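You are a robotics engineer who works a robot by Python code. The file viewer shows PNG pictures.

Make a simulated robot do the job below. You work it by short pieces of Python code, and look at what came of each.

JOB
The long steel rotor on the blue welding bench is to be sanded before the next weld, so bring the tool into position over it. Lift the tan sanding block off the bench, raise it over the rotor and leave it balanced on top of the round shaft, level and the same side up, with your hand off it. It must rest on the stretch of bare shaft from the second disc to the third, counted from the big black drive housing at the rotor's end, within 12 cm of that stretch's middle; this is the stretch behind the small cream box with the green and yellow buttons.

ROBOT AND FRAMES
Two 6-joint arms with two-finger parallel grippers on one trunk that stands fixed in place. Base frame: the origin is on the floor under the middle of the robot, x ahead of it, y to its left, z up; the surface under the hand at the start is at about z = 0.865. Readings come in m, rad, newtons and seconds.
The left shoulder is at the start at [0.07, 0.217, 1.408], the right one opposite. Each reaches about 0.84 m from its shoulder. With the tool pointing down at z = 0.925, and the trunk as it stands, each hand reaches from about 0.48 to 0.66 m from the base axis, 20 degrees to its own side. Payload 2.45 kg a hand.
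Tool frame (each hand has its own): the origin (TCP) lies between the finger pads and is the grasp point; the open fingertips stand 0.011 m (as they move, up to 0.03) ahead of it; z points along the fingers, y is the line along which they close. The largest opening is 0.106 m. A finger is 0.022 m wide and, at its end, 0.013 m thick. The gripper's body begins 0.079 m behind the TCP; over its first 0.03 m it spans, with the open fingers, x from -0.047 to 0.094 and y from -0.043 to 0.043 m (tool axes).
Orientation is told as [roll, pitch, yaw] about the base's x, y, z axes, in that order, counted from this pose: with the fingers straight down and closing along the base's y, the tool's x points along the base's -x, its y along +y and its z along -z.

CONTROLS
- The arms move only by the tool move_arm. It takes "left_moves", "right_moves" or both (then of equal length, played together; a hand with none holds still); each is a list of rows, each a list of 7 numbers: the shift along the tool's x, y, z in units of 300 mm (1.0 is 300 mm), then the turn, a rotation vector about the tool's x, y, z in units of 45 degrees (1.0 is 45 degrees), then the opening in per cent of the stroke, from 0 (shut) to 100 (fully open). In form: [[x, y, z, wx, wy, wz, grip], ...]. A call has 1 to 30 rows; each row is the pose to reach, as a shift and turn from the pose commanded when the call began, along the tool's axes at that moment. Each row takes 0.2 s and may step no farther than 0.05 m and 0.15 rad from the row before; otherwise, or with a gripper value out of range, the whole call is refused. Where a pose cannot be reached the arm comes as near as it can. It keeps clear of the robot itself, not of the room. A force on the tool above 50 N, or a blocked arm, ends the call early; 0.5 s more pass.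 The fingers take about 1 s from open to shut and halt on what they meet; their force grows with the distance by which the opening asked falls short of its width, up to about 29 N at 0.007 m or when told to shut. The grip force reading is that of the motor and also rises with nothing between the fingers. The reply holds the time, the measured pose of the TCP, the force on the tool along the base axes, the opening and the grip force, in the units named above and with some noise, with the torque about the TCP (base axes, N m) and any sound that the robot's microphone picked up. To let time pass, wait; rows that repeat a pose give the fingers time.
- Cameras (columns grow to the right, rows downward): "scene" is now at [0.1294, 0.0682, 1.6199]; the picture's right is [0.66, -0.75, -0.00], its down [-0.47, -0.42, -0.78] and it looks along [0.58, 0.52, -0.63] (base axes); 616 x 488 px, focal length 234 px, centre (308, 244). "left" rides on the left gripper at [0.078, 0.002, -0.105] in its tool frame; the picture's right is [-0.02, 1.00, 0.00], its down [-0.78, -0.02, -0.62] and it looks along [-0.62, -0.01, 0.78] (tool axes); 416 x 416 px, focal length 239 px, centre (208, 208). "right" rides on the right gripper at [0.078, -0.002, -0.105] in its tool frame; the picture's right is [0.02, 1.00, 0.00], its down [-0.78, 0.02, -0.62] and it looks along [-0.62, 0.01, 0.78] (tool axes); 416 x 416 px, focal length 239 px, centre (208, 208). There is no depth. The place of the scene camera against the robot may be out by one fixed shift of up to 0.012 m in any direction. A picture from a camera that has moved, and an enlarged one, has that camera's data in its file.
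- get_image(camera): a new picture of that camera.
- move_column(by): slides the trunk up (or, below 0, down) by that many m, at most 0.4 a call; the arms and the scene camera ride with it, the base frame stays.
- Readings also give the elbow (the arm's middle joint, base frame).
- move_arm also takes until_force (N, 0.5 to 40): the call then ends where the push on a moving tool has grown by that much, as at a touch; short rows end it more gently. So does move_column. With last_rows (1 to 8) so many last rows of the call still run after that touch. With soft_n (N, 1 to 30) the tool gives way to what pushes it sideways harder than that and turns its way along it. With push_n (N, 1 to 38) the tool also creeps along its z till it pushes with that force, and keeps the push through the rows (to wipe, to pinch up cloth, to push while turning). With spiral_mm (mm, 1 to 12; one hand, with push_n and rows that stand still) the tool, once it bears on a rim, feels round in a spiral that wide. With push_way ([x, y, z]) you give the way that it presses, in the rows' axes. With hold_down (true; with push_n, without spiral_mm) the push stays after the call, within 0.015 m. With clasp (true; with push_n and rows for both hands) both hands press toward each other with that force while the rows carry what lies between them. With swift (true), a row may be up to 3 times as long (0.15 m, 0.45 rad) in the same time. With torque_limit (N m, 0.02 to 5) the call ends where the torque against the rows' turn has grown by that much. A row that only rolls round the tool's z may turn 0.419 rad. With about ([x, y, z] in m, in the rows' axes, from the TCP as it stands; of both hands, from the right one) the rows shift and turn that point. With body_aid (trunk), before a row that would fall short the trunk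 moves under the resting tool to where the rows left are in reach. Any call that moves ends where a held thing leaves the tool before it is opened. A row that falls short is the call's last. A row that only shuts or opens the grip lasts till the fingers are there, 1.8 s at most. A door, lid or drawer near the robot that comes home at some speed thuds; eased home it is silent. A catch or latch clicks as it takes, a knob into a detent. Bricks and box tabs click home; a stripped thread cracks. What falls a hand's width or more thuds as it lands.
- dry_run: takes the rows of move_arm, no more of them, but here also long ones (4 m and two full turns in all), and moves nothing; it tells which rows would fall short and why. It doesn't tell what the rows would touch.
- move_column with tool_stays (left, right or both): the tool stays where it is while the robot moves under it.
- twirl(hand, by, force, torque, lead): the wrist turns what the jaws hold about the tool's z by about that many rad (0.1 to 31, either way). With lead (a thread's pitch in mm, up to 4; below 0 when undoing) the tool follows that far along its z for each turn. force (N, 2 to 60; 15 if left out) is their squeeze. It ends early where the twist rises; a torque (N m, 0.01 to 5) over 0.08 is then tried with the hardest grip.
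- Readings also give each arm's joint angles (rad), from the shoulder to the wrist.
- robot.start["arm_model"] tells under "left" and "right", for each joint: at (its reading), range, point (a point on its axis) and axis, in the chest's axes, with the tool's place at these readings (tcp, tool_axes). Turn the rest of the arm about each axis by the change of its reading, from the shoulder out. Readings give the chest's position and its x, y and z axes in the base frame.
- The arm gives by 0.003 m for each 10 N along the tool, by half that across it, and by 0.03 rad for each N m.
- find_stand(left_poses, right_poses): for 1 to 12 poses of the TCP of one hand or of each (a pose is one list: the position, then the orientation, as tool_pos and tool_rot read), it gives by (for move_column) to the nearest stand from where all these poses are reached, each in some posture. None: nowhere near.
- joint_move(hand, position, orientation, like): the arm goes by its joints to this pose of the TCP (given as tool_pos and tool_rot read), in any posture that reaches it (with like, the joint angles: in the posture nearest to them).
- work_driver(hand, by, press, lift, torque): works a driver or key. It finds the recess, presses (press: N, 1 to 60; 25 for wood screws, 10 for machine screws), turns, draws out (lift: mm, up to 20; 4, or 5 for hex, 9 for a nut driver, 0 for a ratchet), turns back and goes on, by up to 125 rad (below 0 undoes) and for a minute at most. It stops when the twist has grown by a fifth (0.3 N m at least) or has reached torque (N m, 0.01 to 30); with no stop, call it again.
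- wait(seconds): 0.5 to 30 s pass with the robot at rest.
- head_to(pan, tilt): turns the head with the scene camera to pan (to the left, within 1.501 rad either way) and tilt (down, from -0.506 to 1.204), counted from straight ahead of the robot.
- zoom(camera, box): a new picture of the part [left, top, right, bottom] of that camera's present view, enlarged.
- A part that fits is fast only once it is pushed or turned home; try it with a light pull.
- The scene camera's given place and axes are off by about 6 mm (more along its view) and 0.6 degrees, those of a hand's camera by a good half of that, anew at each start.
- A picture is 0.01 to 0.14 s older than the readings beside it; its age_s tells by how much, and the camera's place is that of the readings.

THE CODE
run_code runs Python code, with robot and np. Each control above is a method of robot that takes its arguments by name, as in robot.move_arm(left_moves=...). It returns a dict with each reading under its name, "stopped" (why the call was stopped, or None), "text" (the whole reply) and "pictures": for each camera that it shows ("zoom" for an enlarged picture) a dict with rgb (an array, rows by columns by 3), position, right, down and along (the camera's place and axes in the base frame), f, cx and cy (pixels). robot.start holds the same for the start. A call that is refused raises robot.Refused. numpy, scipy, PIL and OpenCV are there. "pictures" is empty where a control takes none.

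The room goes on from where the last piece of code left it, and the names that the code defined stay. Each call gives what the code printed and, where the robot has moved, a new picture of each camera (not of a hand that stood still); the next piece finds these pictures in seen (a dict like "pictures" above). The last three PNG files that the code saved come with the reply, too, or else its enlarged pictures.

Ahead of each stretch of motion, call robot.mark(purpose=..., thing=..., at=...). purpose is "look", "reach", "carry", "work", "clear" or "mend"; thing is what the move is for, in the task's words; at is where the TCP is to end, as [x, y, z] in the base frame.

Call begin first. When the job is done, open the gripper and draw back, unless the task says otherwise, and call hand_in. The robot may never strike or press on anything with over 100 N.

Request:
begin()

```text
The code runs in /workdir/runs/start0.
time: 0.0
left_tool_pos: [0.3931, 0.462, 1.4149]
left_tool_rot: [0.001, 0.002, -0.001]
left_contact_force: [0.5, 0.7, 0.7]
left_torque: [-0.03, 0.01, 0.02]
left_finger_gap: 0.106
left_grasp_force: 0.0
left_joint angles: [0.18, 2.168, 0.0, 1.676, 2.18, -1.689, 0.087]
left_elbow: [0.0704, 0.4661, 1.5777]
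right_tool_pos: [0.6406, -0.2153, 1.1515]
right_tool_rot: [-0.002, 0.004, -0.001]
right_contact_force: [0.1, 0.2, 0.5]
right_torque: [0.03, 0.01, -0.03]
right_finger_gap: 0.106
right_grasp_force: 0.1
right_joint angles: [0.967, 0.0, 0.0, 1.033, 0.0, -1.998, 0.0]
right_elbow: [0.3334, -0.216, 1.2612]
trunk travel left (down, up): [-0.881, 0.059]
chest position: [0.0047, 0.0017, 1.4089]
chest axes: [[1.0, 0.0, -0.0031], [0.0, 1.0, -0.0013], [0.0031, 0.0013, 1.0]]
head pan, tilt: [0.726, 0.679]
at 0 s; pictures: scene, right, left
```

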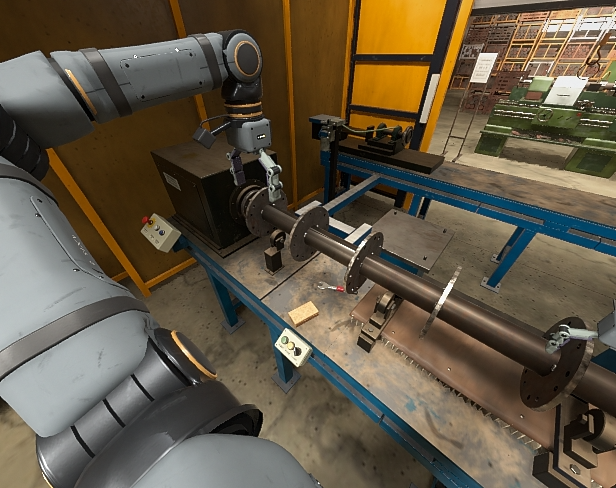

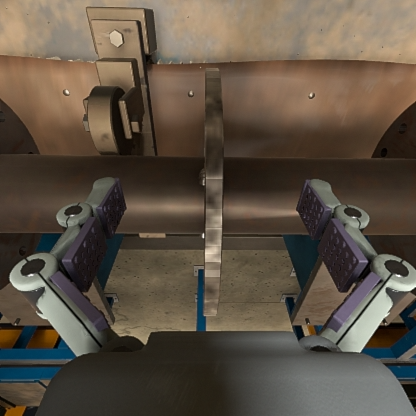

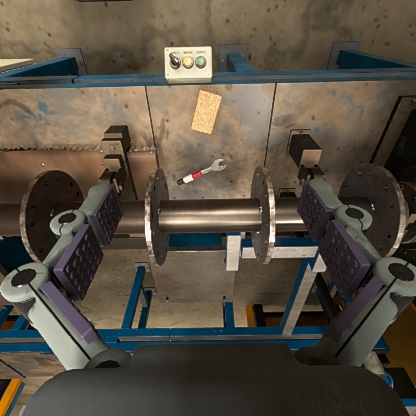

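```python
from PIL import Image
S=robot.start
print(S.keys())
for k,p in S['pictures'].items():
    print(k,{a:(np.round(b,4) if a!='rgb' else b.shape) for a,b in p.items()})
print(S['arm_model'])
z1=robot.zoom(camera='scene',box=[200,150,420,370])
z2=robot.zoom(camera='left',box=[170,75,240,145])
z3=robot.zoom(camera='scene',box=[270,280,340,350])
```

```text
dict_keys(['stopped', 'text', 'time', 'left_tool_pos', 'left_tool_rot', 'left_contact_force', 'left_torque', 'left_finger_gap', 'left_grasp_force', 'left_joint angles', 'left_elbow', 'right_tool_pos', 'right_tool_rot', 'right_contact_force', 'right_torque', 'right_finger_gap', 'right_grasp_force', 'right_joint angles', 'right_elbow', 'trunk travel left (down, up)', 'chest position', 'chest axes', 'head pan, tilt', 'pictures', 'arm_model'])
scene {'position': array([0.1294, 0.0682, 1.6199]), 'right': array([ 0.664 , -0.7478, -0.0011]), 'down': array([-0.4724, -0.4184, -0.7757]), 'along': array([ 0.5796,  0.5156, -0.631 ]), 'f': np.float64(233.8), 'cx': np.float64(308.0), 'cy': np.float64(244.0), 'age_s': np.float64(0.022), 'rgb': (488, 616, 3)}
right {'position': array([ 0.5624, -0.2168,  1.2559]), 'right': array([-2.120e-02,  9.998e-01, -9.000e-04]), 'down': array([0.7843, 0.0172, 0.6202]), 'along': array([ 0.6201,  0.0125, -0.7845]), 'f': np.float64(238.9), 'cx': np.float64(208.0), 'cy': np.float64(208.0), 'age_s': np.float64(0.031), 'rgb': (416, 416, 3)}
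left {'position': array([0.3148, 0.4636, 1.5188]), 'right': array([0.0227, 0.9998, 0.001 ]), 'down': array([ 0.7838, -0.0183,  0.6208]), 'along': array([ 0.6207, -0.0133, -0.784 ]), 'f': np.float64(238.9), 'cx': np.float64(208.0), 'cy': np.float64(208.0), 'age_s': np.float64(0.027), 'rgb': (416, 416, 3)}
{'left': {'at': [0.18012, 2.16822, 0.0, 1.67569, 2.18061, -1.68913, 0.08674], 'range': [[-1.15192, 2.96706], [-0.40143, 2.56563], [0.0, 0.0], [0.03491, 2.51327], [-2.86234, 2.86234], [-2.00713, 0.95993], [-3.00197, 3.00197]], 'point': [[0.0657, 0.1458, 0.0008], [0.0657, 0.2148, 0.0009], [0.0565, 0.2886, 0.0504], [0.0643, 0.4607, 0.1712], [0.1663, 0.476, 0.2008], [0.383, 0.457, 0.2278], [0.3833, 0.4571, 0.1728]], 'axis': [[0.0, -1.0, -0.0013], [0.9833, -0.0002, 0.1821], [0.0, 0.0, 0.0], [0.1506, 0.5636, -0.8122], [-0.9886, 0.0867, -0.1231], [-0.0871, -0.9962, -0.0022], [-0.0052, -0.0018, 1.0]], 'slides': [False, False, False, False, False, False, False], 'tcp': [0.3842, 0.4574, 0.0108], 'tool_axes': [[-1.0, 0.0004, -0.0052], [0.0004, 1.0, 0.0018], [0.0052, 0.0018, -1.0]]}, 'right': {'at': [0.96674, 0.00052, 0.0, 1.03358, 0.0007, -1.99805, 0.00017], 'range': [[-1.15192, 2.96706], [-0.40143, 2.56563], [0.0, 0.0], [0.03491, 2.51327], [-2.86234, 2.86234], [-2.00713, 0.95993], [-3.00197, 3.00197]], 'point': [[0.0657, -0.1495, 0.0005], [0.0657, -0.2185, 0.0004], [0.1393, -0.2185, -0.0501], [0.3279, -0.2185, -0.1435], [0.4339, -0.2186, -0.1271], [0.633, -0.2187, -0.0353], [0.6333, -0.2187, -0.0903]], 'axis': [[0.0, -1.0, -0.0013], [-0.5655, 0.0011, -0.8248], [0.0, 0.0, 0.0], [-0.0005, -1.0, -0.001], [0.9079, -0.0008, 0.4191], [-0.0001, -1.0, -0.0017], [0.0052, 0.0017, -1.0]], 'slides': [False, False, False, False, False, False, False], 'tcp': [0.6341, -0.2184, -0.2523], 'tool_axes':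 [[-1.0, 0.0002, -0.0052], [0.0002, 1.0, 0.0017], [0.0052, 0.0017, -1.0]]}}
at 0 s; pictures: 002_zoom.png, 003_zoom.png, 004_zoom.png
```

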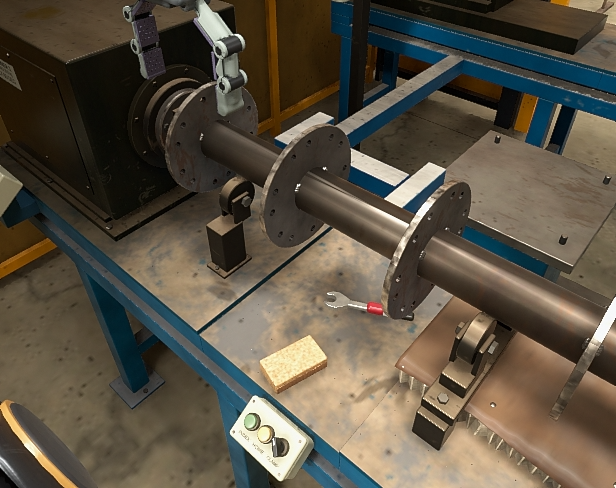

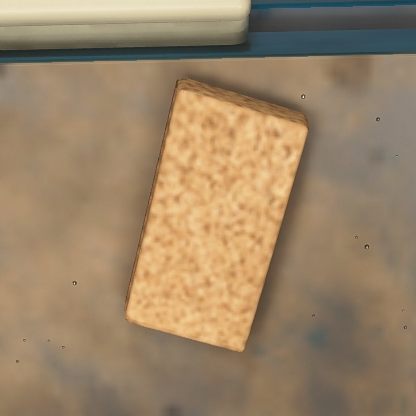

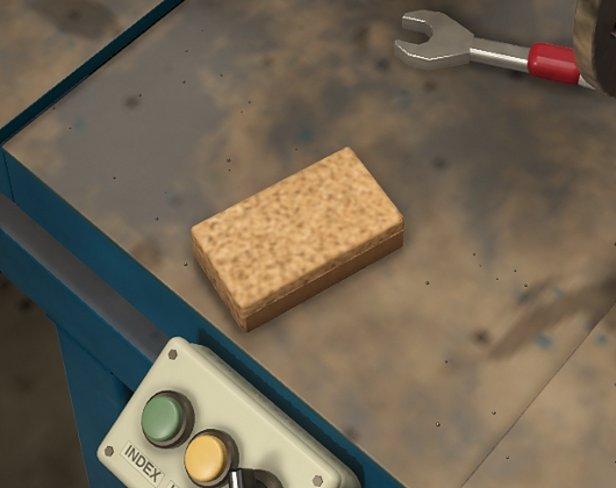

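```python
def P(z): return z['pictures']['zoom']
def ray(p,u,v):
    d=np.array(p['along'])+np.array(p['right'])*(u-p['cx'])/p['f']+np.array(p['down'])*(v-p['cy'])/p['f']
    return np.array(p['position']),d/np.linalg.norm(d)
def onz(p,u,v,z):
    o,d=ray(p,u,v); return o+d*(z-o[2])/d[2]
def tri(*rs):
    A=np.zeros((3,3));b=np.zeros(3)
    for o,d in rs:
        M=np.eye(3)-np.outer(d,d);A+=M;b+=M@o
    x=np.linalg.solve(A,b)
    return x,[np.linalg.norm(np.cross(x-o,d)) for o,d in rs]
def proj(p,X):
    d=np.array(X)-np.array(p['position']);w=d@np.array(p['along'])
    return np.stack([p['cx']+p['f']*(d@np.array(p['right']))/w,p['cy']+p['f']*(d@np.array(p['down']))/w],-1)
np.set_printoptions(precision=4,suppress=True)
L=P(z2);C=P(z3)
print({a:b for a,b in L.items() if a!='rgb'});print({a:b for a,b in C.items() if a!='rgb'})
pairs=[((177,87),(241,309)),((308,127),(191,229)),((244,352),(349,146)),((126,319),(404,217))]
cs=[]
for a,b in pairs:
    x,e=tri(ray(L,*a),ray(C,*b));cs.append(x);print(x,e)
cs=np.array(cs);print(cs.mean(0),[np.linalg.norm(cs[i]-cs[(i+1)%4]) for i in range(4)])
z4=robot.zoom(camera='left',box=[135,140,285,290])
z5=robot.zoom(camera='scene',box=[280,195,400,300])
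z6=robot.zoom(camera='scene',box=[215,165,335,265])
```

```text
{'position': array([0.3148, 0.4636, 1.5188]), 'right': array([0.0227, 0.9998, 0.001 ]), 'down': array([ 0.7838, -0.0183,  0.6208]), 'along': array([ 0.6207, -0.0133, -0.784 ]), 'f': 1419.7, 'cx': 225.8, 'cy': 790.4, 'age_s': 0.027}
{'position': array([0.1294, 0.0682, 1.6199]), 'right': array([ 0.664 , -0.7478, -0.0011]), 'down': array([-0.4724, -0.4184, -0.7757]), 'along': array([ 0.5796,  0.5156, -0.631 ]), 'f': 1630.2, 'cx': 328.9, 'cy': -251.0, 'age_s': 0.022}
[0.4667 0.4374 0.8183] [np.float64(0.003521284190651808), np.float64(0.0035212841906518025)]
[0.4864 0.4971 0.8132] [np.float64(0.003818188805556134), np.float64(0.0038181888055560287)]
[0.5914 0.4664 0.8136] [np.float64(0.0026862107147002925), np.float64(0.002686210714700276)]
[0.5716 0.4077 0.8185] [np.float64(0.0030390002087664035), np.float64(0.003039000208766403)]
[0.529  0.4522 0.8159] [np.float64(0.06298250420994794), np.float64(0.10935736044365722), np.float64(0.062192243868389105), np.float64(0.10902774399138528)]
at 0 s; pictures: 005_zoom.png, 006_zoom.png, 007_zoom.png
```

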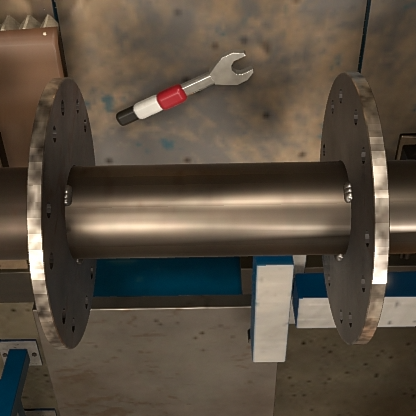

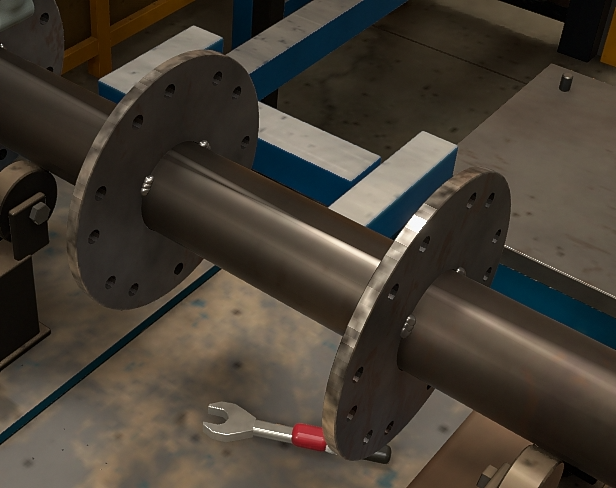

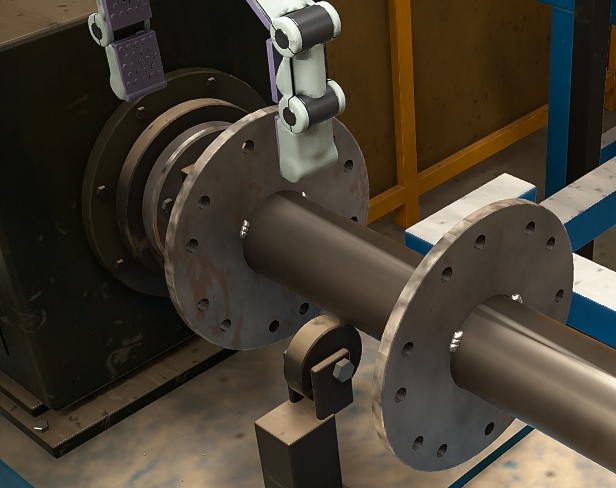

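```python
z7=robot.zoom(camera='left',box=[172,180,244,252])
z8=robot.zoom(camera='scene',box=[295,210,375,274])
z9=robot.zoom(camera='right',box=[130,120,290,280])
```

```text
at 0 s; pictures: 008_zoom.png, 009_zoom.png, 010_zoom.png
```

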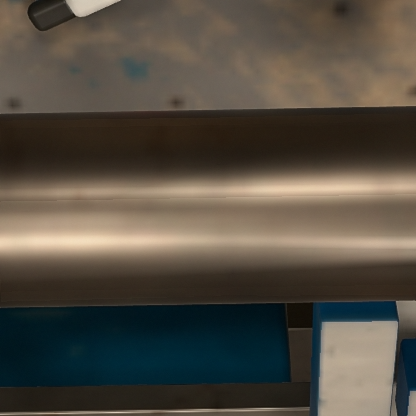

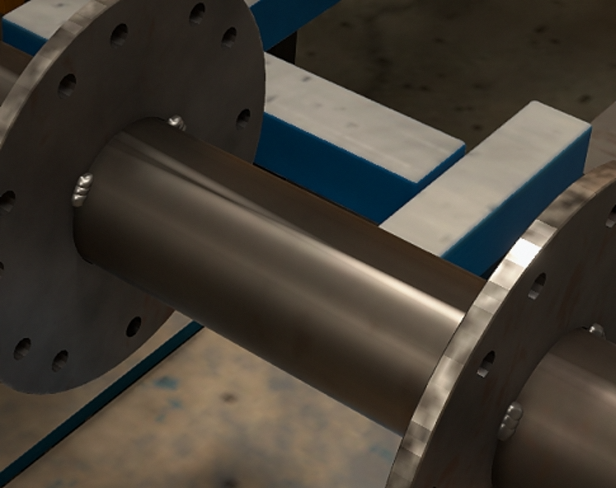

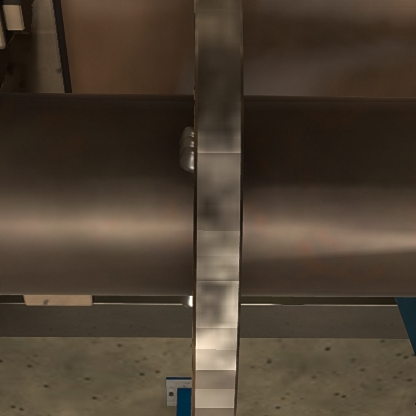

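```python
from scipy.optimize import least_squares
obs=[(P(z7),[(5,114),(410,106.5),(5,306.5),(300,302)]),
     (P(z8),[(260,167),(380,226),(480,276),(110,271),(205,326),(395,432)]),
     (P(z9),[(10,93.5),(400,98.5),(40,295),(390,297)])]
def res(q,obs,free=False):
    x0,z0,r=q[:3]; a=np.array([q[3] if free else 0,1,q[4] if free else 0]);a=a/np.linalg.norm(a);c=np.array([x0,.47,z0]);o_=[]
    for p,pts in obs:
        for u,v in pts:
            o,d=ray(p,u,v);n=np.cross(d,a);n/=np.linalg.norm(n);o_.append(abs((c-o)@n)-r)
    return np.array(o_)
f=least_squares(res,[.75,1.0,.045],args=(obs,));print(f.x,f.fun)
f2=least_squares(res,[.75,1.0,.045,0,0],args=(obs,True));print(f2.x,f2.fun)
# weld beads of second disc
print(tri(ray(P(z4),348,192),ray(P(z8),82,189)))
print(tri(ray(P(z4),340,257),ray(P(z8),178,123)))
for u,v in [(70,210),(348,210),(40,210),(28,210),(374,210),(389,210)]:
    print(onz(P(z4),u,v,f.x[1]+0.035),onz(P(z4),u,v,f.x[1]+0.1))
# bench
o,d=ray(C,247,332);t=np.linalg.norm((onz(C,241,309,0.818)-o)[:2])/np.linalg.norm(d[:2]);print(o+t*d)
o,d=ray(C,403,245);t=np.linalg.norm((onz(C,404,217,0.818)-o)[:2])/np.linalg.norm(d[:2]);print(o+t*d)
```

```text
[0.7204 1.0357 0.0434] [-0.0017 -0.0017  0.0027  0.003  -0.0007 -0.0006 -0.0008  0.0002  0.0009
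  0.0005  0.0004  0.0015 -0.0011 -0.0026]
[ 0.7375  1.0183  0.045   0.0154 -0.0091] [-0.0006  0.0006  0.0015  0.0011 -0.0009 -0.0005 -0.0006 -0.      0.0003
 -0.0007 -0.0012  0.0016  0.0008 -0.0015]
(array([0.7002, 0.59  , 1.0404]), [np.float64(0.00046791857265950256), np.float64(0.0004679185726594576)])
(array([0.7836, 0.5915, 1.0401]), [np.float64(0.0007856818404643796), np.float64(0.0007856818404644943)])
[0.6909 0.3382 1.0707] [0.6364 0.3564 1.1357]
[0.6967 0.5843 1.0707] [0.6413 0.5668 1.1357]
[0.6903 0.3117 1.0707] [0.6358 0.3337 1.1357]
[0.6901 0.3011 1.0707] [0.6356 0.3246 1.1357]
[0.6973 0.6073 1.0707] [0.6418 0.5865 1.1357]
[0.6976 0.6206 1.0707] [0.6421 0.5978 1.1357]
[0.4722 0.4348 0.7947]
[0.5753 0.4072 0.7904]
at 0 s; pictures: none, as the robot has not moved
```

```python
from scipy.spatial.transform import Rotation as R
M=S['arm_model']['left']
R0=np.diag([-1.,1,-1])
def rot(rpy): return R.from_euler('xyz',rpy).as_matrix()@R0
def rpy(Rm): return R.from_matrix(Rm@R0.T).as_euler('xyz')
chest=np.array(S['chest position']);CA=np.array(S['chest axes']).T
def fk(q,dz=0,allp=False):
    Rm=np.eye(3);t=np.zeros(3);pts=[]
    for i in range(7):
        a=np.array(M['axis'][i]);p=np.array(M['point'][i]);pts.append(chest+[0,0,dz]+CA@(Rm@p+t))
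        if np.linalg.norm(a)<.5: continue
        Ri=R.from_rotvec(a/np.linalg.norm(a)*(q[i]-M['at'][i])).as_matrix()
        t=t+Rm@(p-Ri@p);Rm=Rm@Ri
    out=(chest+[0,0,dz]+CA@(Rm@np.array(M['tcp'])+t),CA@Rm@np.array(M['tool_axes']).T)
    return out+(np.array(pts),) if allp else out
print(fk(S['left_joint angles']))
idx=[0,1,3,4,5,6];rg=np.array(M['range'])[idx]
def full(x): return np.insert(x,2,0)
def ik(p,Rm,q0,dz=0):
    def f(x):
        a,b=fk(full(x),dz);return np.r_[a-p,0.3*R.from_matrix(b@Rm.T).as_rotvec()]
    s=least_squares(f,np.clip(np.array(q0)[idx],rg[:,0]+1e-4,rg[:,1]-1e-4),bounds=(rg[:,0],rg[:,1]))
    return full(s.x),np.linalg.norm(s.fun)
def allik(p,Rm,dz=0,n=25):
    rng=np.random.default_rng(0);o=[]
    for k in range(n):
        q,e=ik(np.array(p),Rm,full(rng.uniform(rg[:,0],rg[:,1])),dz)
        if e<1e-3 and not any(np.abs(q-x).max()<.05 for x in o): o.append(q)
    return o
def pose(yaw,lean,flip):
    return (R.from_euler('z',yaw,degrees=True)*R.from_euler('y',-lean,degrees=True)*R.from_euler('z',180*flip,degrees=True)).as_matrix()@R0
for flip in (0,1):
  for dz in (-0.1,):
    for lean in (30,37):
        print('flip',flip,'dz',dz,'lean',lean)
        print(' grasp',allik([.52,.455,.82],pose(-16,lean,flip),dz,12))
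        print(' place',allik([.72,.46,1.105],pose(0,lean,flip),dz,12))
za=robot.zoom(camera='left',box=[155,30,225,100])
zb=robot.zoom(camera='scene',box=[260,315,330,375])
```

```text
(array([0.389 , 0.4592, 1.4178]), array([[-1.    ,  0.0004,  0.002 ],
       [ 0.0004,  1.    ,  0.0009],
       [-0.002 ,  0.0009, -1.    ]]))
flip 0 dz -0.1 lean 30
 grasp [array([ 0.0455,  0.7028,  0.    ,  1.2906,  0.9925, -0.9445, -0.5729]), array([ 0.0456,  0.7028,  0.    ,  1.2905, -2.1492,  0.9447,  2.5687])]
 place [array([ 1.0773,  0.4658,  0.    ,  0.8068,  0.3965, -1.424 , -0.3197])]
flip 0 dz -0.1 lean 37
 grasp [array([-0.0269,  0.7292,  0.    ,  1.3014, -2.0015,  0.7897,  2.4828]), array([-0.027 ,  0.7292,  0.    ,  1.3014,  1.1401, -0.7895, -0.6589])]
 place [array([ 0.9369,  0.5087,  0.    ,  0.9877,  0.4988, -1.3478, -0.2787])]
flip 1 dz -0.1 lean 30
 grasp [array([ 0.046 ,  0.7027,  0.    ,  1.2904, -2.1494,  0.9449, -0.5729]), array([ 0.0459,  0.7026,  0.    ,  1.2904,  0.9923, -0.9447,  2.5687])]
 place [array([ 1.078 ,  0.4657,  0.    ,  0.8058,  0.3962, -1.4237,  2.8217])]
flip 1 dz -0.1 lean 37
 grasp [array([-0.0266,  0.7292,  0.    ,  1.3013, -2.0017,  0.7899, -0.6587]), array([-0.0267,  0.7291,  0.    ,  1.3013,  1.1399, -0.7897,  2.4828])]
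 place [array([ 0.9375,  0.5086,  0.    ,  0.987 ,  0.4986, -1.3477,  2.8626])]
at 0 s; pictures: 011_zoom.png, 012_zoom.png
```

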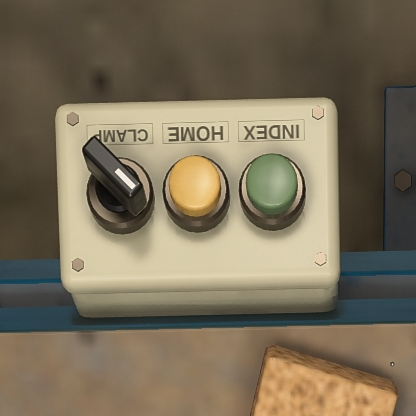

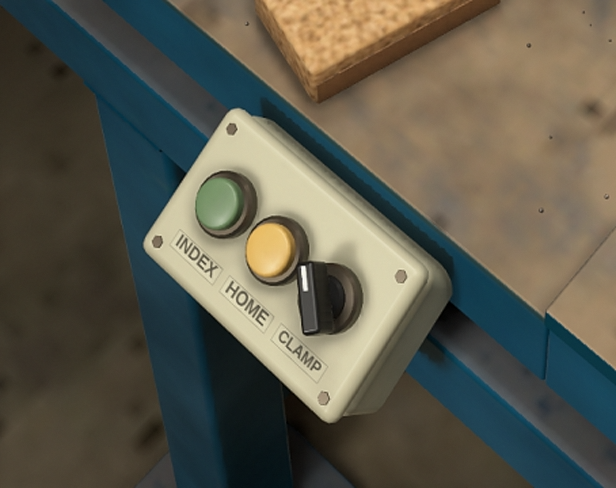

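```python
for a,b in [((320,259),(232,129)),((78,264),(401,276)),((318,112),(158,242)),((72,119),(324,398)),((271,183),(217,204)),((122,180),(305,284))]:
    print(tri(ray(P(za),*a),ray(P(zb),*b)))
# discs: fit circles (face toward -y) from outline points
def dres(q,ob):
    x0,y0,z0,r=q;o_=[]
    for p,pts in ob:
        ang=np.linspace(0,2*np.pi,3000);c=proj(p,np.c_[x0+r*np.cos(ang),y0+0*ang,z0+r*np.sin(ang)])
        for uv in pts:o_.append(np.min(np.linalg.norm(c-uv,axis=1))/p['f']*.7)
    return np.array(o_)
d2=[(P(z4),[(343,73),(372,150),(375,220),(368,290),(346,344),(323,280),(323,130)]),(P(z5),[(113,309),(76,250),(90,170),(150,85),(215,53),(252,90),(257,150),(170,293)])]
g=least_squares(dres,[.74,.59,1.02,.125],args=(d2,),diff_step=1e-4);print(g.x,g.fun)
d3=[(P(z4),[(55,78),(33,140),(27,220),(35,295),(66,348)]),(P(z5),[(365,459),(334,410),(350,330),(420,228),(490,172),(510,215),(410,425)])]
g3=least_squares(dres,[.74,.32,1.02,.125],args=(d3,),diff_step=1e-4);print(g3.x,g3.fun)
for lean in (30,33,37):
    print(lean,robot.find_stand(left_poses=[[.52,.455,.82,*rpy(pose(-16,lean,1))],[.735,.46,1.09,*rpy(pose(0,lean,1))],[.72,.46,1.15,*rpy(pose(0,lean,1))]])['text'])
```

```text
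(array([0.4353, 0.4622, 0.784 ]), [np.float64(0.004207881422179432), np.float64(0.004207881422179534)])
(array([0.4339, 0.3522, 0.7884]), [np.float64(0.004032428436221312), np.float64(0.004032428436221373)])
(array([0.3825, 0.4621, 0.7523]), [np.float64(0.0050961206223074495), np.float64(0.005096120622307413)])
(array([0.3817, 0.3518, 0.7573]), [np.float64(0.004511669432337388), np.float64(0.004511669432337465)])
(array([0.405 , 0.4411, 0.7822]), [np.float64(0.004062181918183283), np.float64(0.0040621819181832376)])
(array([0.3998, 0.3773, 0.7998]), [np.float64(0.0033629830707712174), np.float64(0.003362983070771215)])
[0.7386 0.5915 1.0168 0.1302] [0.0004 0.0029 0.0017 0.0017 0.0029 0.0027 0.0003 0.001  0.0013 0.0003
 0.0015 0.0015 0.0035 0.0001 0.0004]
[0.7293 0.321  1.0265 0.1295] [0.0013 0.0007 0.0017 0.0007 0.002  0.     0.0006 0.0051 0.0011 0.0037
 0.0007 0.002 ]
30 by: None
33 by: None
37 by: -0.2
at 0 s; pictures: scene
```

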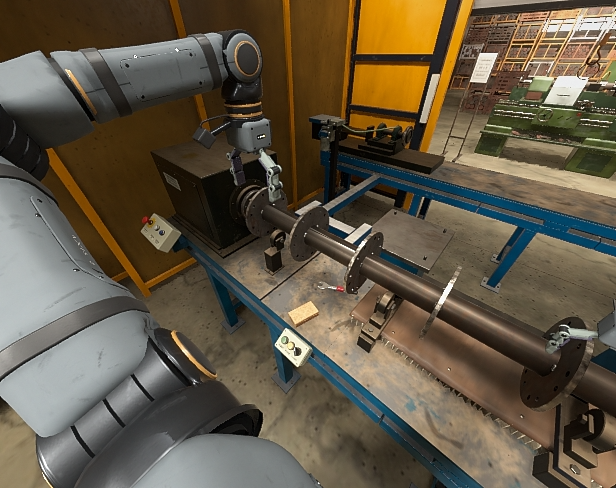

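```python
zc=robot.zoom(camera='scene',box=[150,70,330,215])
```

```text
at 0 s; pictures: 017_zoom.png
```

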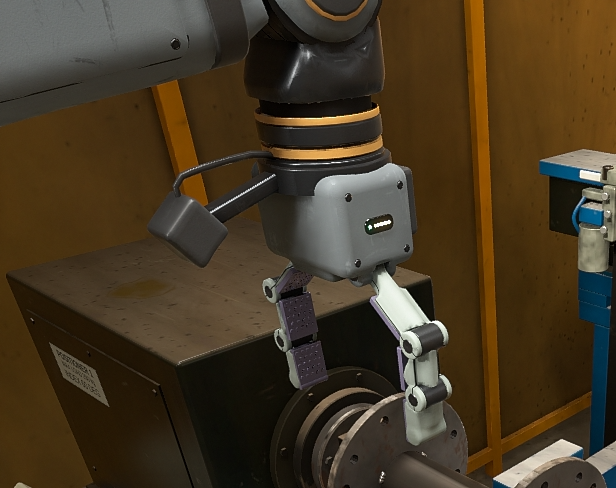

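```python
for lean in (38,40,42):
    print(lean,robot.find_stand(left_poses=[[.52,.455,.82,*rpy(pose(-16,lean,1))],[.735,.46,1.09,*rpy(pose(0,lean,1))],[.72,.46,1.15,*rpy(pose(0,lean,1))]])['text'])
from scipy.spatial.transform import Slerp
LEAN=39;DZ=-0.15
Rg=pose(-16,LEAN,1)
pre=np.array([.517,.456,.82])+np.array([-.03,.0086,.075])
p0=np.array(S['left_tool_pos'])+[0,0,DZ];Ra=rot(S['left_tool_rot'])
sl=Slerp([0,1],R.from_matrix([Ra,Rg]));print(R.from_matrix(Rg@Ra.T).as_rotvec())
q=np.array(S['left_joint angles'])
for s in np.linspace(0,1,11):
    Rm=(R.from_euler('z',-16*s,degrees=True)*R.from_euler('y',-LEAN*s,degrees=True)*R.from_euler('z',180*s,degrees=True)).as_matrix()@R0
    q,e=ik(p0+(pre-p0)*s,Rm,q,DZ);pts=fk(q,DZ,True)[2];print(round(s,1),q,round(e,4),pts[3],pts[5])
for p,y in [([.517,.456,.82],-16),([.52,.456,.95],-14),([.55,.456,1.1],-8),([.64,.456,1.14],-3),([.725,.46,1.11],0),([.725,.46,1.09],0),([.745,.46,1.09],0)]:
    q,e=ik(np.array(p),pose(y,LEAN,1),q,DZ);pts=fk(q,DZ,True)[2];print(p,q,round(e,4),pts[3],pts[5])
```

```text
38 by: -0.2
40 by: -0.2
42 by: -0.2
[-0.9575  0.1337  2.7125]
0.0 [ 0.1561  2.1757  0.      1.6598  2.1853 -1.6758  0.0735] 0.0 [0.0733 0.4614 1.4311] [0.393  0.462  1.4819]
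0.1 [ 0.2375  1.9749  0.      1.7549  1.9992 -1.6654  0.4563] 0.0 [0.0716 0.4902 1.38  ] [0.3877 0.4626 1.4444]
0.2 [ 0.438   1.5706  0.      1.8198  1.6556 -1.8684  0.8356] 0.0038 [0.0972 0.5142 1.2718] [0.3867 0.4634 1.4074]
0.3 [ 0.3322  1.5706  0.      1.8226  1.6229 -1.7292  1.1166] 0.0198 [0.0984 0.5142 1.2689] [0.4005 0.4625 1.3731]
0.4 [ 0.2182  1.5706  0.      1.8205  1.5925 -1.576   1.3972] 0.0326 [0.0993 0.5142 1.2656] [0.4114 0.4632 1.3349]
0.5 [ 0.0964  1.5706  0.      1.8126  1.566  -1.4065  1.6751] 0.0418 [0.0999 0.5142 1.2621] [0.4184 0.4657 1.2929]
0.6 [-0.0333  1.5706  0.      1.7981  1.5462 -1.218   1.9474] 0.0469 [0.1    0.5142 1.2582] [0.4205 0.4703 1.2476]
0.7 [-0.1711  1.5706  0.      1.777   1.5384 -1.008   2.2096] 0.0469 [0.0995 0.5142 1.2542] [0.4164 0.4771 1.1995]
0.8 [-0.3163  1.5706  0.      1.7504  1.5518 -0.7769  2.4539] 0.041 [0.0985 0.5142 1.25  ] [0.405  0.4857 1.1498]
0.9 [-0.4631  1.5706  0.      1.7224  1.6051 -0.5363  2.664 ] 0.0278 [0.0968 0.5142 1.246 ] [0.3859 0.4947 1.1017]
1.0 [-0.598   1.5706  0.      1.6985  1.7485 -0.3165  2.7918] 0.0069 [0.0948 0.5142 1.2426] [0.3622 0.5024 1.0605]
[0.517, 0.456, 0.82] [-0.1285  0.8823  0.      1.472   1.2203 -0.7577  2.6189] 0.0 [0.0755 0.4463 1.0679] [0.3858 0.4936 0.9887]
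[0.52, 0.456, 0.95] [-0.4197  1.5773  0.      1.7355  1.6035 -0.4832  3.002 ] 0.0053 [0.0982 0.5141 1.249 ] [0.393  0.4905 1.1173]
[0.55, 0.456, 1.1] [-0.2235  1.8931  0.      1.6801  1.9843 -0.6604  3.002 ] 0.0247 [0.1201 0.4988 1.3447] [0.4354 0.4934 1.2712]
[0.64, 0.456, 1.14] [-0.5371  2.3903  0.      1.4641  2.6253 -0.4441  2.8599] 0.0 [0.2071 0.4197 1.431 ] [0.5037 0.4631 1.3087]
[0.725, 0.46, 1.11] [-0.7878  2.5656  0.      1.2629  2.8623 -0.3472  2.8269] 0.0373 [0.2682 0.3787 1.4144] [0.5534 0.4472 1.2775]
[0.725, 0.46, 1.09] [-0.8195  2.5656  0.      1.2744  2.8623 -0.3058  2.8299] 0.0393 [0.273  0.3787 1.408 ] [0.5526 0.4453 1.2591]
[0.745, 0.46, 1.09] [-0.8271  2.5656  0.      1.2653  2.8623 -0.2865  2.8302] 0.056 [0.2742 0.3787 1.4065] [0.5535 0.4468 1.2578]
at 0 s; pictures: scene
```

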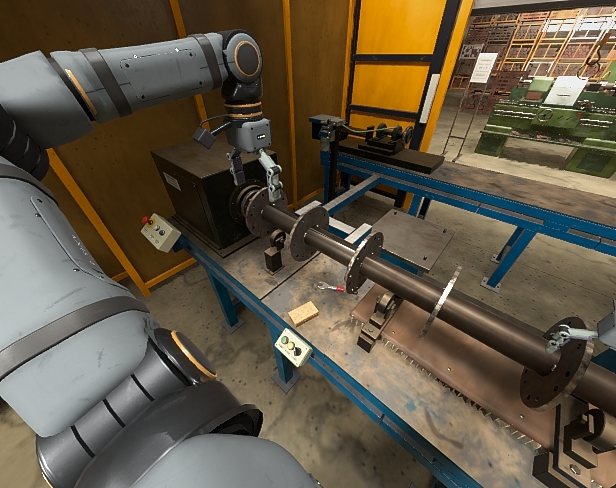

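```python
def row(p_from,R_from,p,Rm,g):
    return [*(R_from.T@(np.array(p)-p_from)/.3),*(R.from_matrix(R_from.T@Rm).as_rotvec()/(np.pi/4)),g]
for DZ in (0,-0.06):
  LEAN=40
  q=np.array([0,.7,0,1.2,1.1,-.8,2.5]);print('DZ',DZ)
  for p,y in [([.495,.462,.89],-16),([.517,.456,.81],-16),([.52,.455,.9],-14),([.53,.452,1.0],-9),([.57,.45,1.1],-5),([.64,.45,1.14],-3),([.725,.455,1.12],-2),([.725,.455,1.085],-2),([.745,.455,1.085],-2)]:
    q,e=ik(np.array(p),pose(y,LEAN,1),q,DZ);pts=fk(q,DZ,True)[2];print(p,q,round(e,4),pts[3],pts[5])
ps=np.array(S['left_tool_pos'])
for p,y in [([.517,.456,.815],-16),([.735,.455,1.085],-2)]:
    print(robot.dry_run(left_moves=[row(ps,Ra,p,pose(y,40,1),100)])['text'])
qpre,e=ik(np.array([.495,.462,.89]),pose(-16,40,1),[0,.7,0,1.2,1.1,-.8,2.5],0)
for s in np.linspace(0,1,9):
    a,b,pts=fk(np.array(S['left_joint angles'])*(1-s)+qpre*s,0,True);print(a,a+b@[.094,0,-.1],pts[3])
```

```text
DZ 0
[0.495, 0.462, 0.89] [-0.104   0.7242  0.      1.2461  1.3041 -0.6646  2.3089] 0.0 [0.0767 0.4137 1.1845] [0.361  0.5004 1.0563]
[0.517, 0.456, 0.81] [ 0.2068  0.5176  0.      0.709   1.4036 -0.6385  1.8434] 0.0 [0.1524 0.3637 1.1622] [0.383  0.4944 0.9763]
[0.52, 0.455, 0.9] [-0.0315  0.6853  0.      1.2408  1.181  -0.6952  2.4142] 0.0 [0.0927 0.4048 1.178 ] [0.3847 0.4887 1.0663]
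[0.53, 0.452, 1.0] [-0.1379  0.9185  0.      1.5815  1.0572 -0.7515  2.9249] 0.0 [0.0748 0.453  1.2263] [0.3923 0.4738 1.1663]
[0.57, 0.45, 1.1] [ 0.113   0.9476  0.      1.5884  1.0498 -1.0075  3.002 ] 0.019 [0.1194 0.4582 1.24  ] [0.4417 0.4776 1.2626]
[0.64, 0.45, 1.14] [ 0.4393  0.7171  0.      1.4472  0.7792 -1.2238  3.002 ] 0.0003 [0.1926 0.4121 1.2188] [0.5009 0.4575 1.3062]
[0.725, 0.455, 1.12] [ 0.8102  0.4883  0.      0.9106  0.5727 -1.1117  2.7761] 0.0 [0.2812 0.3561 1.2495] [0.5856 0.4599 1.2863]
[0.725, 0.455, 1.085] [ 0.7962  0.4702  0.      0.8297  0.5835 -1.0245  2.7338] 0.0 [0.2807 0.3513 1.2448] [0.5856 0.4599 1.2513]
[0.745, 0.455, 1.085] [ 0.9334  0.4346  0.      0.6155  0.5543 -0.9549  2.6623] 0.0 [0.305  0.3418 1.2724] [0.6056 0.4599 1.2513]
DZ -0.06
[0.495, 0.462, 0.89] [-0.2176  0.904   0.      1.4644  1.3105 -0.66    2.5459] 0.0 [0.0595 0.4504 1.1632] [0.361  0.5004 1.0563]
[0.517, 0.456, 0.81] [ 0.0269  0.6298  0.      1.094   1.2584 -0.6876  2.2151] 0.0 [0.1064 0.3918 1.1096] [0.383  0.4944 0.9763]
[0.52, 0.455, 0.9] [-0.1212  0.8421  0.      1.4531  1.1787 -0.7275  2.6373] 0.0 [0.0758 0.4385 1.1489] [0.3847 0.4887 1.0663]
[0.53, 0.452, 1.0] [-0.1654  1.1183  0.      1.6667  1.2067 -0.7552  3.002 ] 0.0104 [0.0781 0.4842 1.216 ] [0.3975 0.4829 1.1634]
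[0.57, 0.45, 1.1] [ 0.2104  1.0272  0.      1.6057  1.1386 -1.1209  3.002 ] 0.0306 [0.1315 0.4712 1.2049] [0.4495 0.4869 1.2632]
[0.64, 0.45, 1.14] [ 0.5565  0.7449  0.      1.4618  0.8023 -1.3592  3.002 ] 0.0071 [0.2111 0.4183 1.1791] [0.5055 0.462  1.3064]
[0.725, 0.455, 1.12] [ 0.8709  0.5103  0.      0.9941  0.5563 -1.2468  2.822 ] 0.0 [0.2881 0.3618 1.2046] [0.5856 0.4599 1.2863]
[0.725, 0.455, 1.085] [ 0.8305  0.499   0.      0.9528  0.5662 -1.1699  2.7988] 0.0 [0.2833 0.3589 1.1948] [0.5856 0.4599 1.2513]
[0.745, 0.455, 1.085] [ 0.943   0.4603  0.      0.7791  0.5262 -1.1143  2.743 ] 0.0 [0.3036 0.3487 1.2166] [0.6056 0.4599 1.2513]
left hand would fall short: row 1 (row 1: the arm can't take that pose from this posture; short by 0.48 m and 2.269 rad; another posture of the arm reaches the last pose; with body_aid the robot looks for a place from which the rows are in reach)
left hand would fall short: row 1 (row 1: joint 4 at its end (1 is at the shoulder); short by 0.243 m and 1.588 rad; another posture of the arm reaches the last pose; with body_aid the robot looks for a place from which the rows are in reach)
[0.389  0.4592 1.4178] [0.2948 0.4591 1.5176] [0.0696 0.4627 1.5792]
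[0.4297 0.4826 1.3701] [0.3279 0.4615 1.4598] [0.0823 0.4887 1.5328]
[0.4648 0.5025 1.316 ] [0.3666 0.4602 1.4021] [0.0922 0.5059 1.4817]
[0.4928 0.5178 1.2552] [0.4077 0.4586 1.3452] [0.0987 0.5137 1.428 ]
[0.5124 0.5269 1.188 ] [0.447  0.4591 1.2878] [0.1014 0.5118 1.3734]
[0.5226 0.5278 1.1155] [0.4799 0.4621 1.2282] [0.1002 0.5004 1.3199]
[0.5229 0.5184 1.0397] [0.502  0.4659 1.1648] [0.0954 0.4797 1.2694]
[0.5134 0.4969 0.9634] [0.5101 0.4667 1.0973] [0.0873 0.4505 1.2237]
[0.495 0.462 0.89 ] [0.5024 0.4599 1.027 ] [0.0767 0.4137 1.1845]
at 0 s; pictures: scene
```

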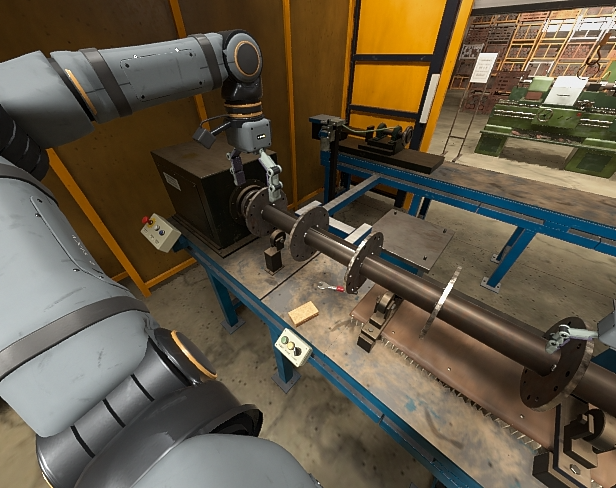

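```python
LEAN=40
pre=np.array([.497,.461,.885])
robot.mark(purpose='reach',thing='tan sanding block',at=[.517,.456,.82])
r1=robot.joint_move(hand='left',position=pre.tolist(),orientation=rpy(pose(-16,LEAN,1)).tolist(),like=qpre.tolist())
print(r1['text'])
```

```text
time: 3.9
left_tool_pos: [0.497, 0.4605, 0.885]
left_tool_rot: [-0.003, 0.7, 2.862]
left_contact_force: [-0.4, 0.4, 0.5]
left_torque: [0.02, 0.0, 0.03]
left_finger_gap: 0.106
left_grasp_force: 0.0
left_joint angles: [-0.106, 0.717, 0.0, 1.248, 1.299, -0.656, 2.307]
left_elbow: [0.077, 0.4118, 1.1838]
right_tool_pos: [0.6406, -0.2154, 1.1516]
right_tool_rot: [-0.002, 0.004, -0.001]
right_contact_force: [-1.0, -0.5, -0.8]
right_torque: [-0.01, -0.04, 0.01]
right_finger_gap: 0.106
right_grasp_force: 0.0
right_joint angles: [0.969, 0.0, 0.0, 1.031, -0.002, -1.998, 0.0]
right_elbow: [0.3334, -0.216, 1.2612]
trunk travel left (down, up): [-0.881, 0.059]
chest position: [0.0047, 0.0014, 1.4089]
chest axes: [[1.0, 0.0, -0.0031], [0.0, 1.0, -0.0011], [0.0031, 0.0011, 1.0]]
head pan, tilt: [0.726, 0.679]
at 4 s; pictures: scene, left
```

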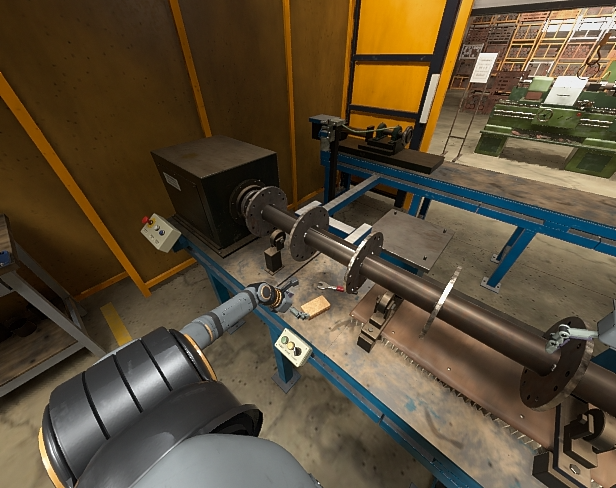

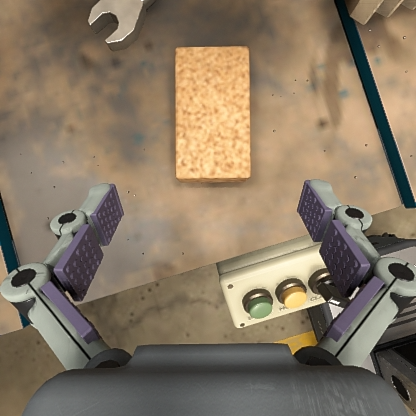

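```python
H1=seen['left']
print({a:b for a,b in H1.items() if a!='rgb'});print({a:b for a,b in seen['scene'].items() if a!='rgb'})
zd=robot.zoom(camera='scene',box=[240,255,360,375])
ze=robot.zoom(camera='scene',box=[270,280,340,350])
zf=robot.zoom(camera='left',box=[132,35,292,195])
for uv in [(176,47),(249,46),(251,177),(176,178)]: print(onz(H1,*uv,.816))
```

```text
{'position': array([0.4883, 0.4618, 1.0144]), 'right': array([-0.2919, -0.9564, -0.0156]), 'down': array([-0.9559,  0.2923, -0.029 ]), 'along': array([ 0.0323,  0.0065, -0.9995]), 'f': 238.9, 'cx': 208.0, 'cy': 208.0, 'age_s': 0.04}
{'position': array([0.1294, 0.0679, 1.6199]), 'right': array([ 0.664 , -0.7478, -0.0012]), 'down': array([-0.4724, -0.4182, -0.7758]), 'along': array([ 0.5796,  0.5157, -0.6309]), 'f': 233.8, 'cx': 308.0, 'cy': 244.0, 'age_s': 0.035}
[0.6335 0.4491 0.816 ]
[0.6156 0.3899 0.816 ]
[0.5089 0.4214 0.816 ]
[0.5265 0.4813 0.816 ]
at 4 s; pictures: 027_zoom.png, 028_zoom.png, 029_zoom.png
```

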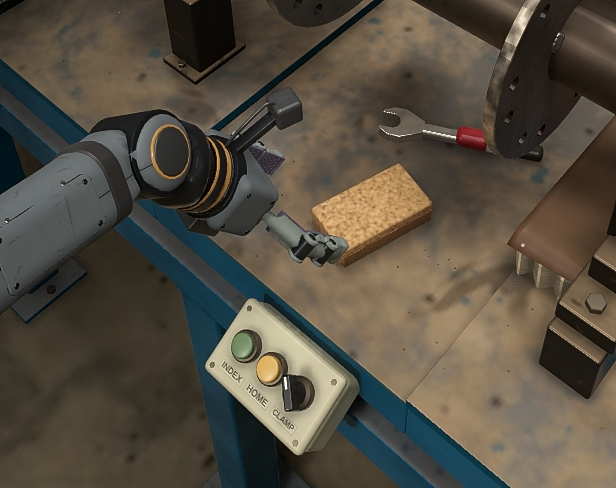

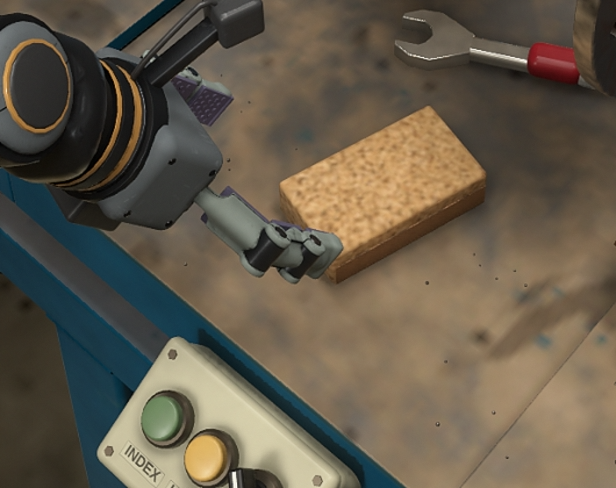

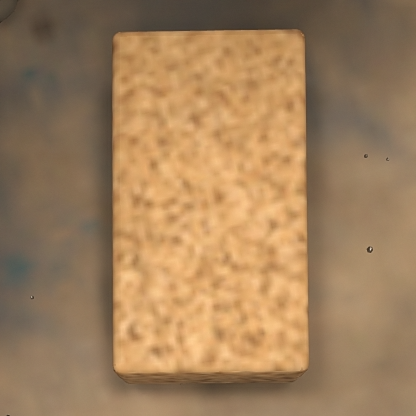

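```python
F=P(zf);E=P(ze)
for a,b in [((75,283),(369,249)),((63,347),(366,156)),((48,340),(387,159)),((313,315),(32,297))]:
    print('dot',tri(ray(L,*a),ray(F,*b)))
for a,b in [((428,283),(369,249)),((474,255),(366,156))]:
    print('dotC',tri(ray(C,*a),ray(F,*b)))
for a,b in [((429,105),(113,31)),((487,173),(304,29)),((278,182),(113,373))]:
    print('corner',tri(ray(E,*a),ray(F,*b)))
zg=robot.zoom(camera='left',box=[210,220,340,350])
zh=robot.zoom(camera='left',box=[20,0,240,220])
zi=robot.zoom(camera='left',box=[50,100,380,430-14])
```

```text
dot (array([0.5491, 0.3852, 0.8044]), [np.float64(0.005780653919154035), np.float64(0.005780653919154003)])
dot (array([0.5877, 0.3719, 0.7873]), [np.float64(0.005949619462027279), np.float64(0.005949619462027368)])
dot (array([0.584 , 0.3646, 0.7874]), [np.float64(0.005694644372454421), np.float64(0.005694644372454369)])
dot (array([0.5653, 0.5017, 0.8112]), [np.float64(0.005710364712372172), np.float64(0.005710364712371967)])
dotC (array([0.5541, 0.3803, 0.7947]), [np.float64(0.008439632314368247), np.float64(0.008439632314368228)])
dotC (array([0.5876, 0.3713, 0.7923]), [np.float64(0.007882625200151304), np.float64(0.007882625200151164)])
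corner (array([0.6473, 0.4496, 0.8075]), [np.float64(0.005996850548525981), np.float64(0.005996850548526182)])
corner (array([0.6238, 0.3889, 0.8164]), [np.float64(0.0071619869395142585), np.float64(0.007161986939514049)])
corner (array([0.5297, 0.4749, 0.8334]), [np.float64(0.008466246287669248), np.float64(0.008466246287669366)])
at 4 s; pictures: 030_zoom.png, 031_zoom.png, 032_zoom.png
```

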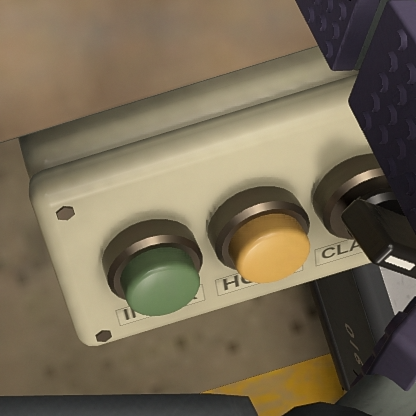

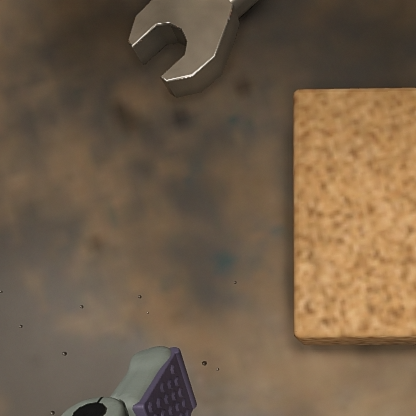

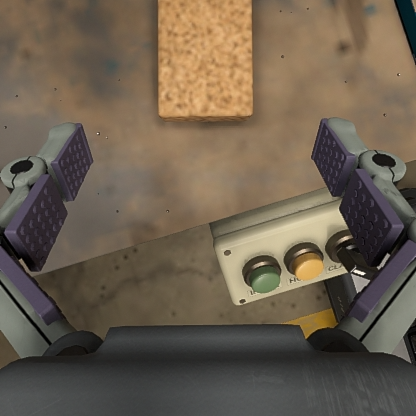

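```python
zj=robot.zoom(camera='left',box=[55,170,135,250])
zk=robot.zoom(camera='left',box=[285,168,365,248])
Image.fromarray(S['pictures']['left']['rgb']).resize((1248,1248),Image.LANCZOS).save('a.png')
Image.fromarray(np.hstack([P(zj)['rgb'],P(zk)['rgb']])).resize((1664,832),Image.LANCZOS).save('b.png')
Image.fromarray(np.hstack([P(z4)['rgb'][20:150,150:280],P(zh)['rgb'][0:130,110:240]])).resize((1300,650),Image.LANCZOS).save('c.png')
```

```text
at 4 s; pictures: a.png, b.png, c.png
```

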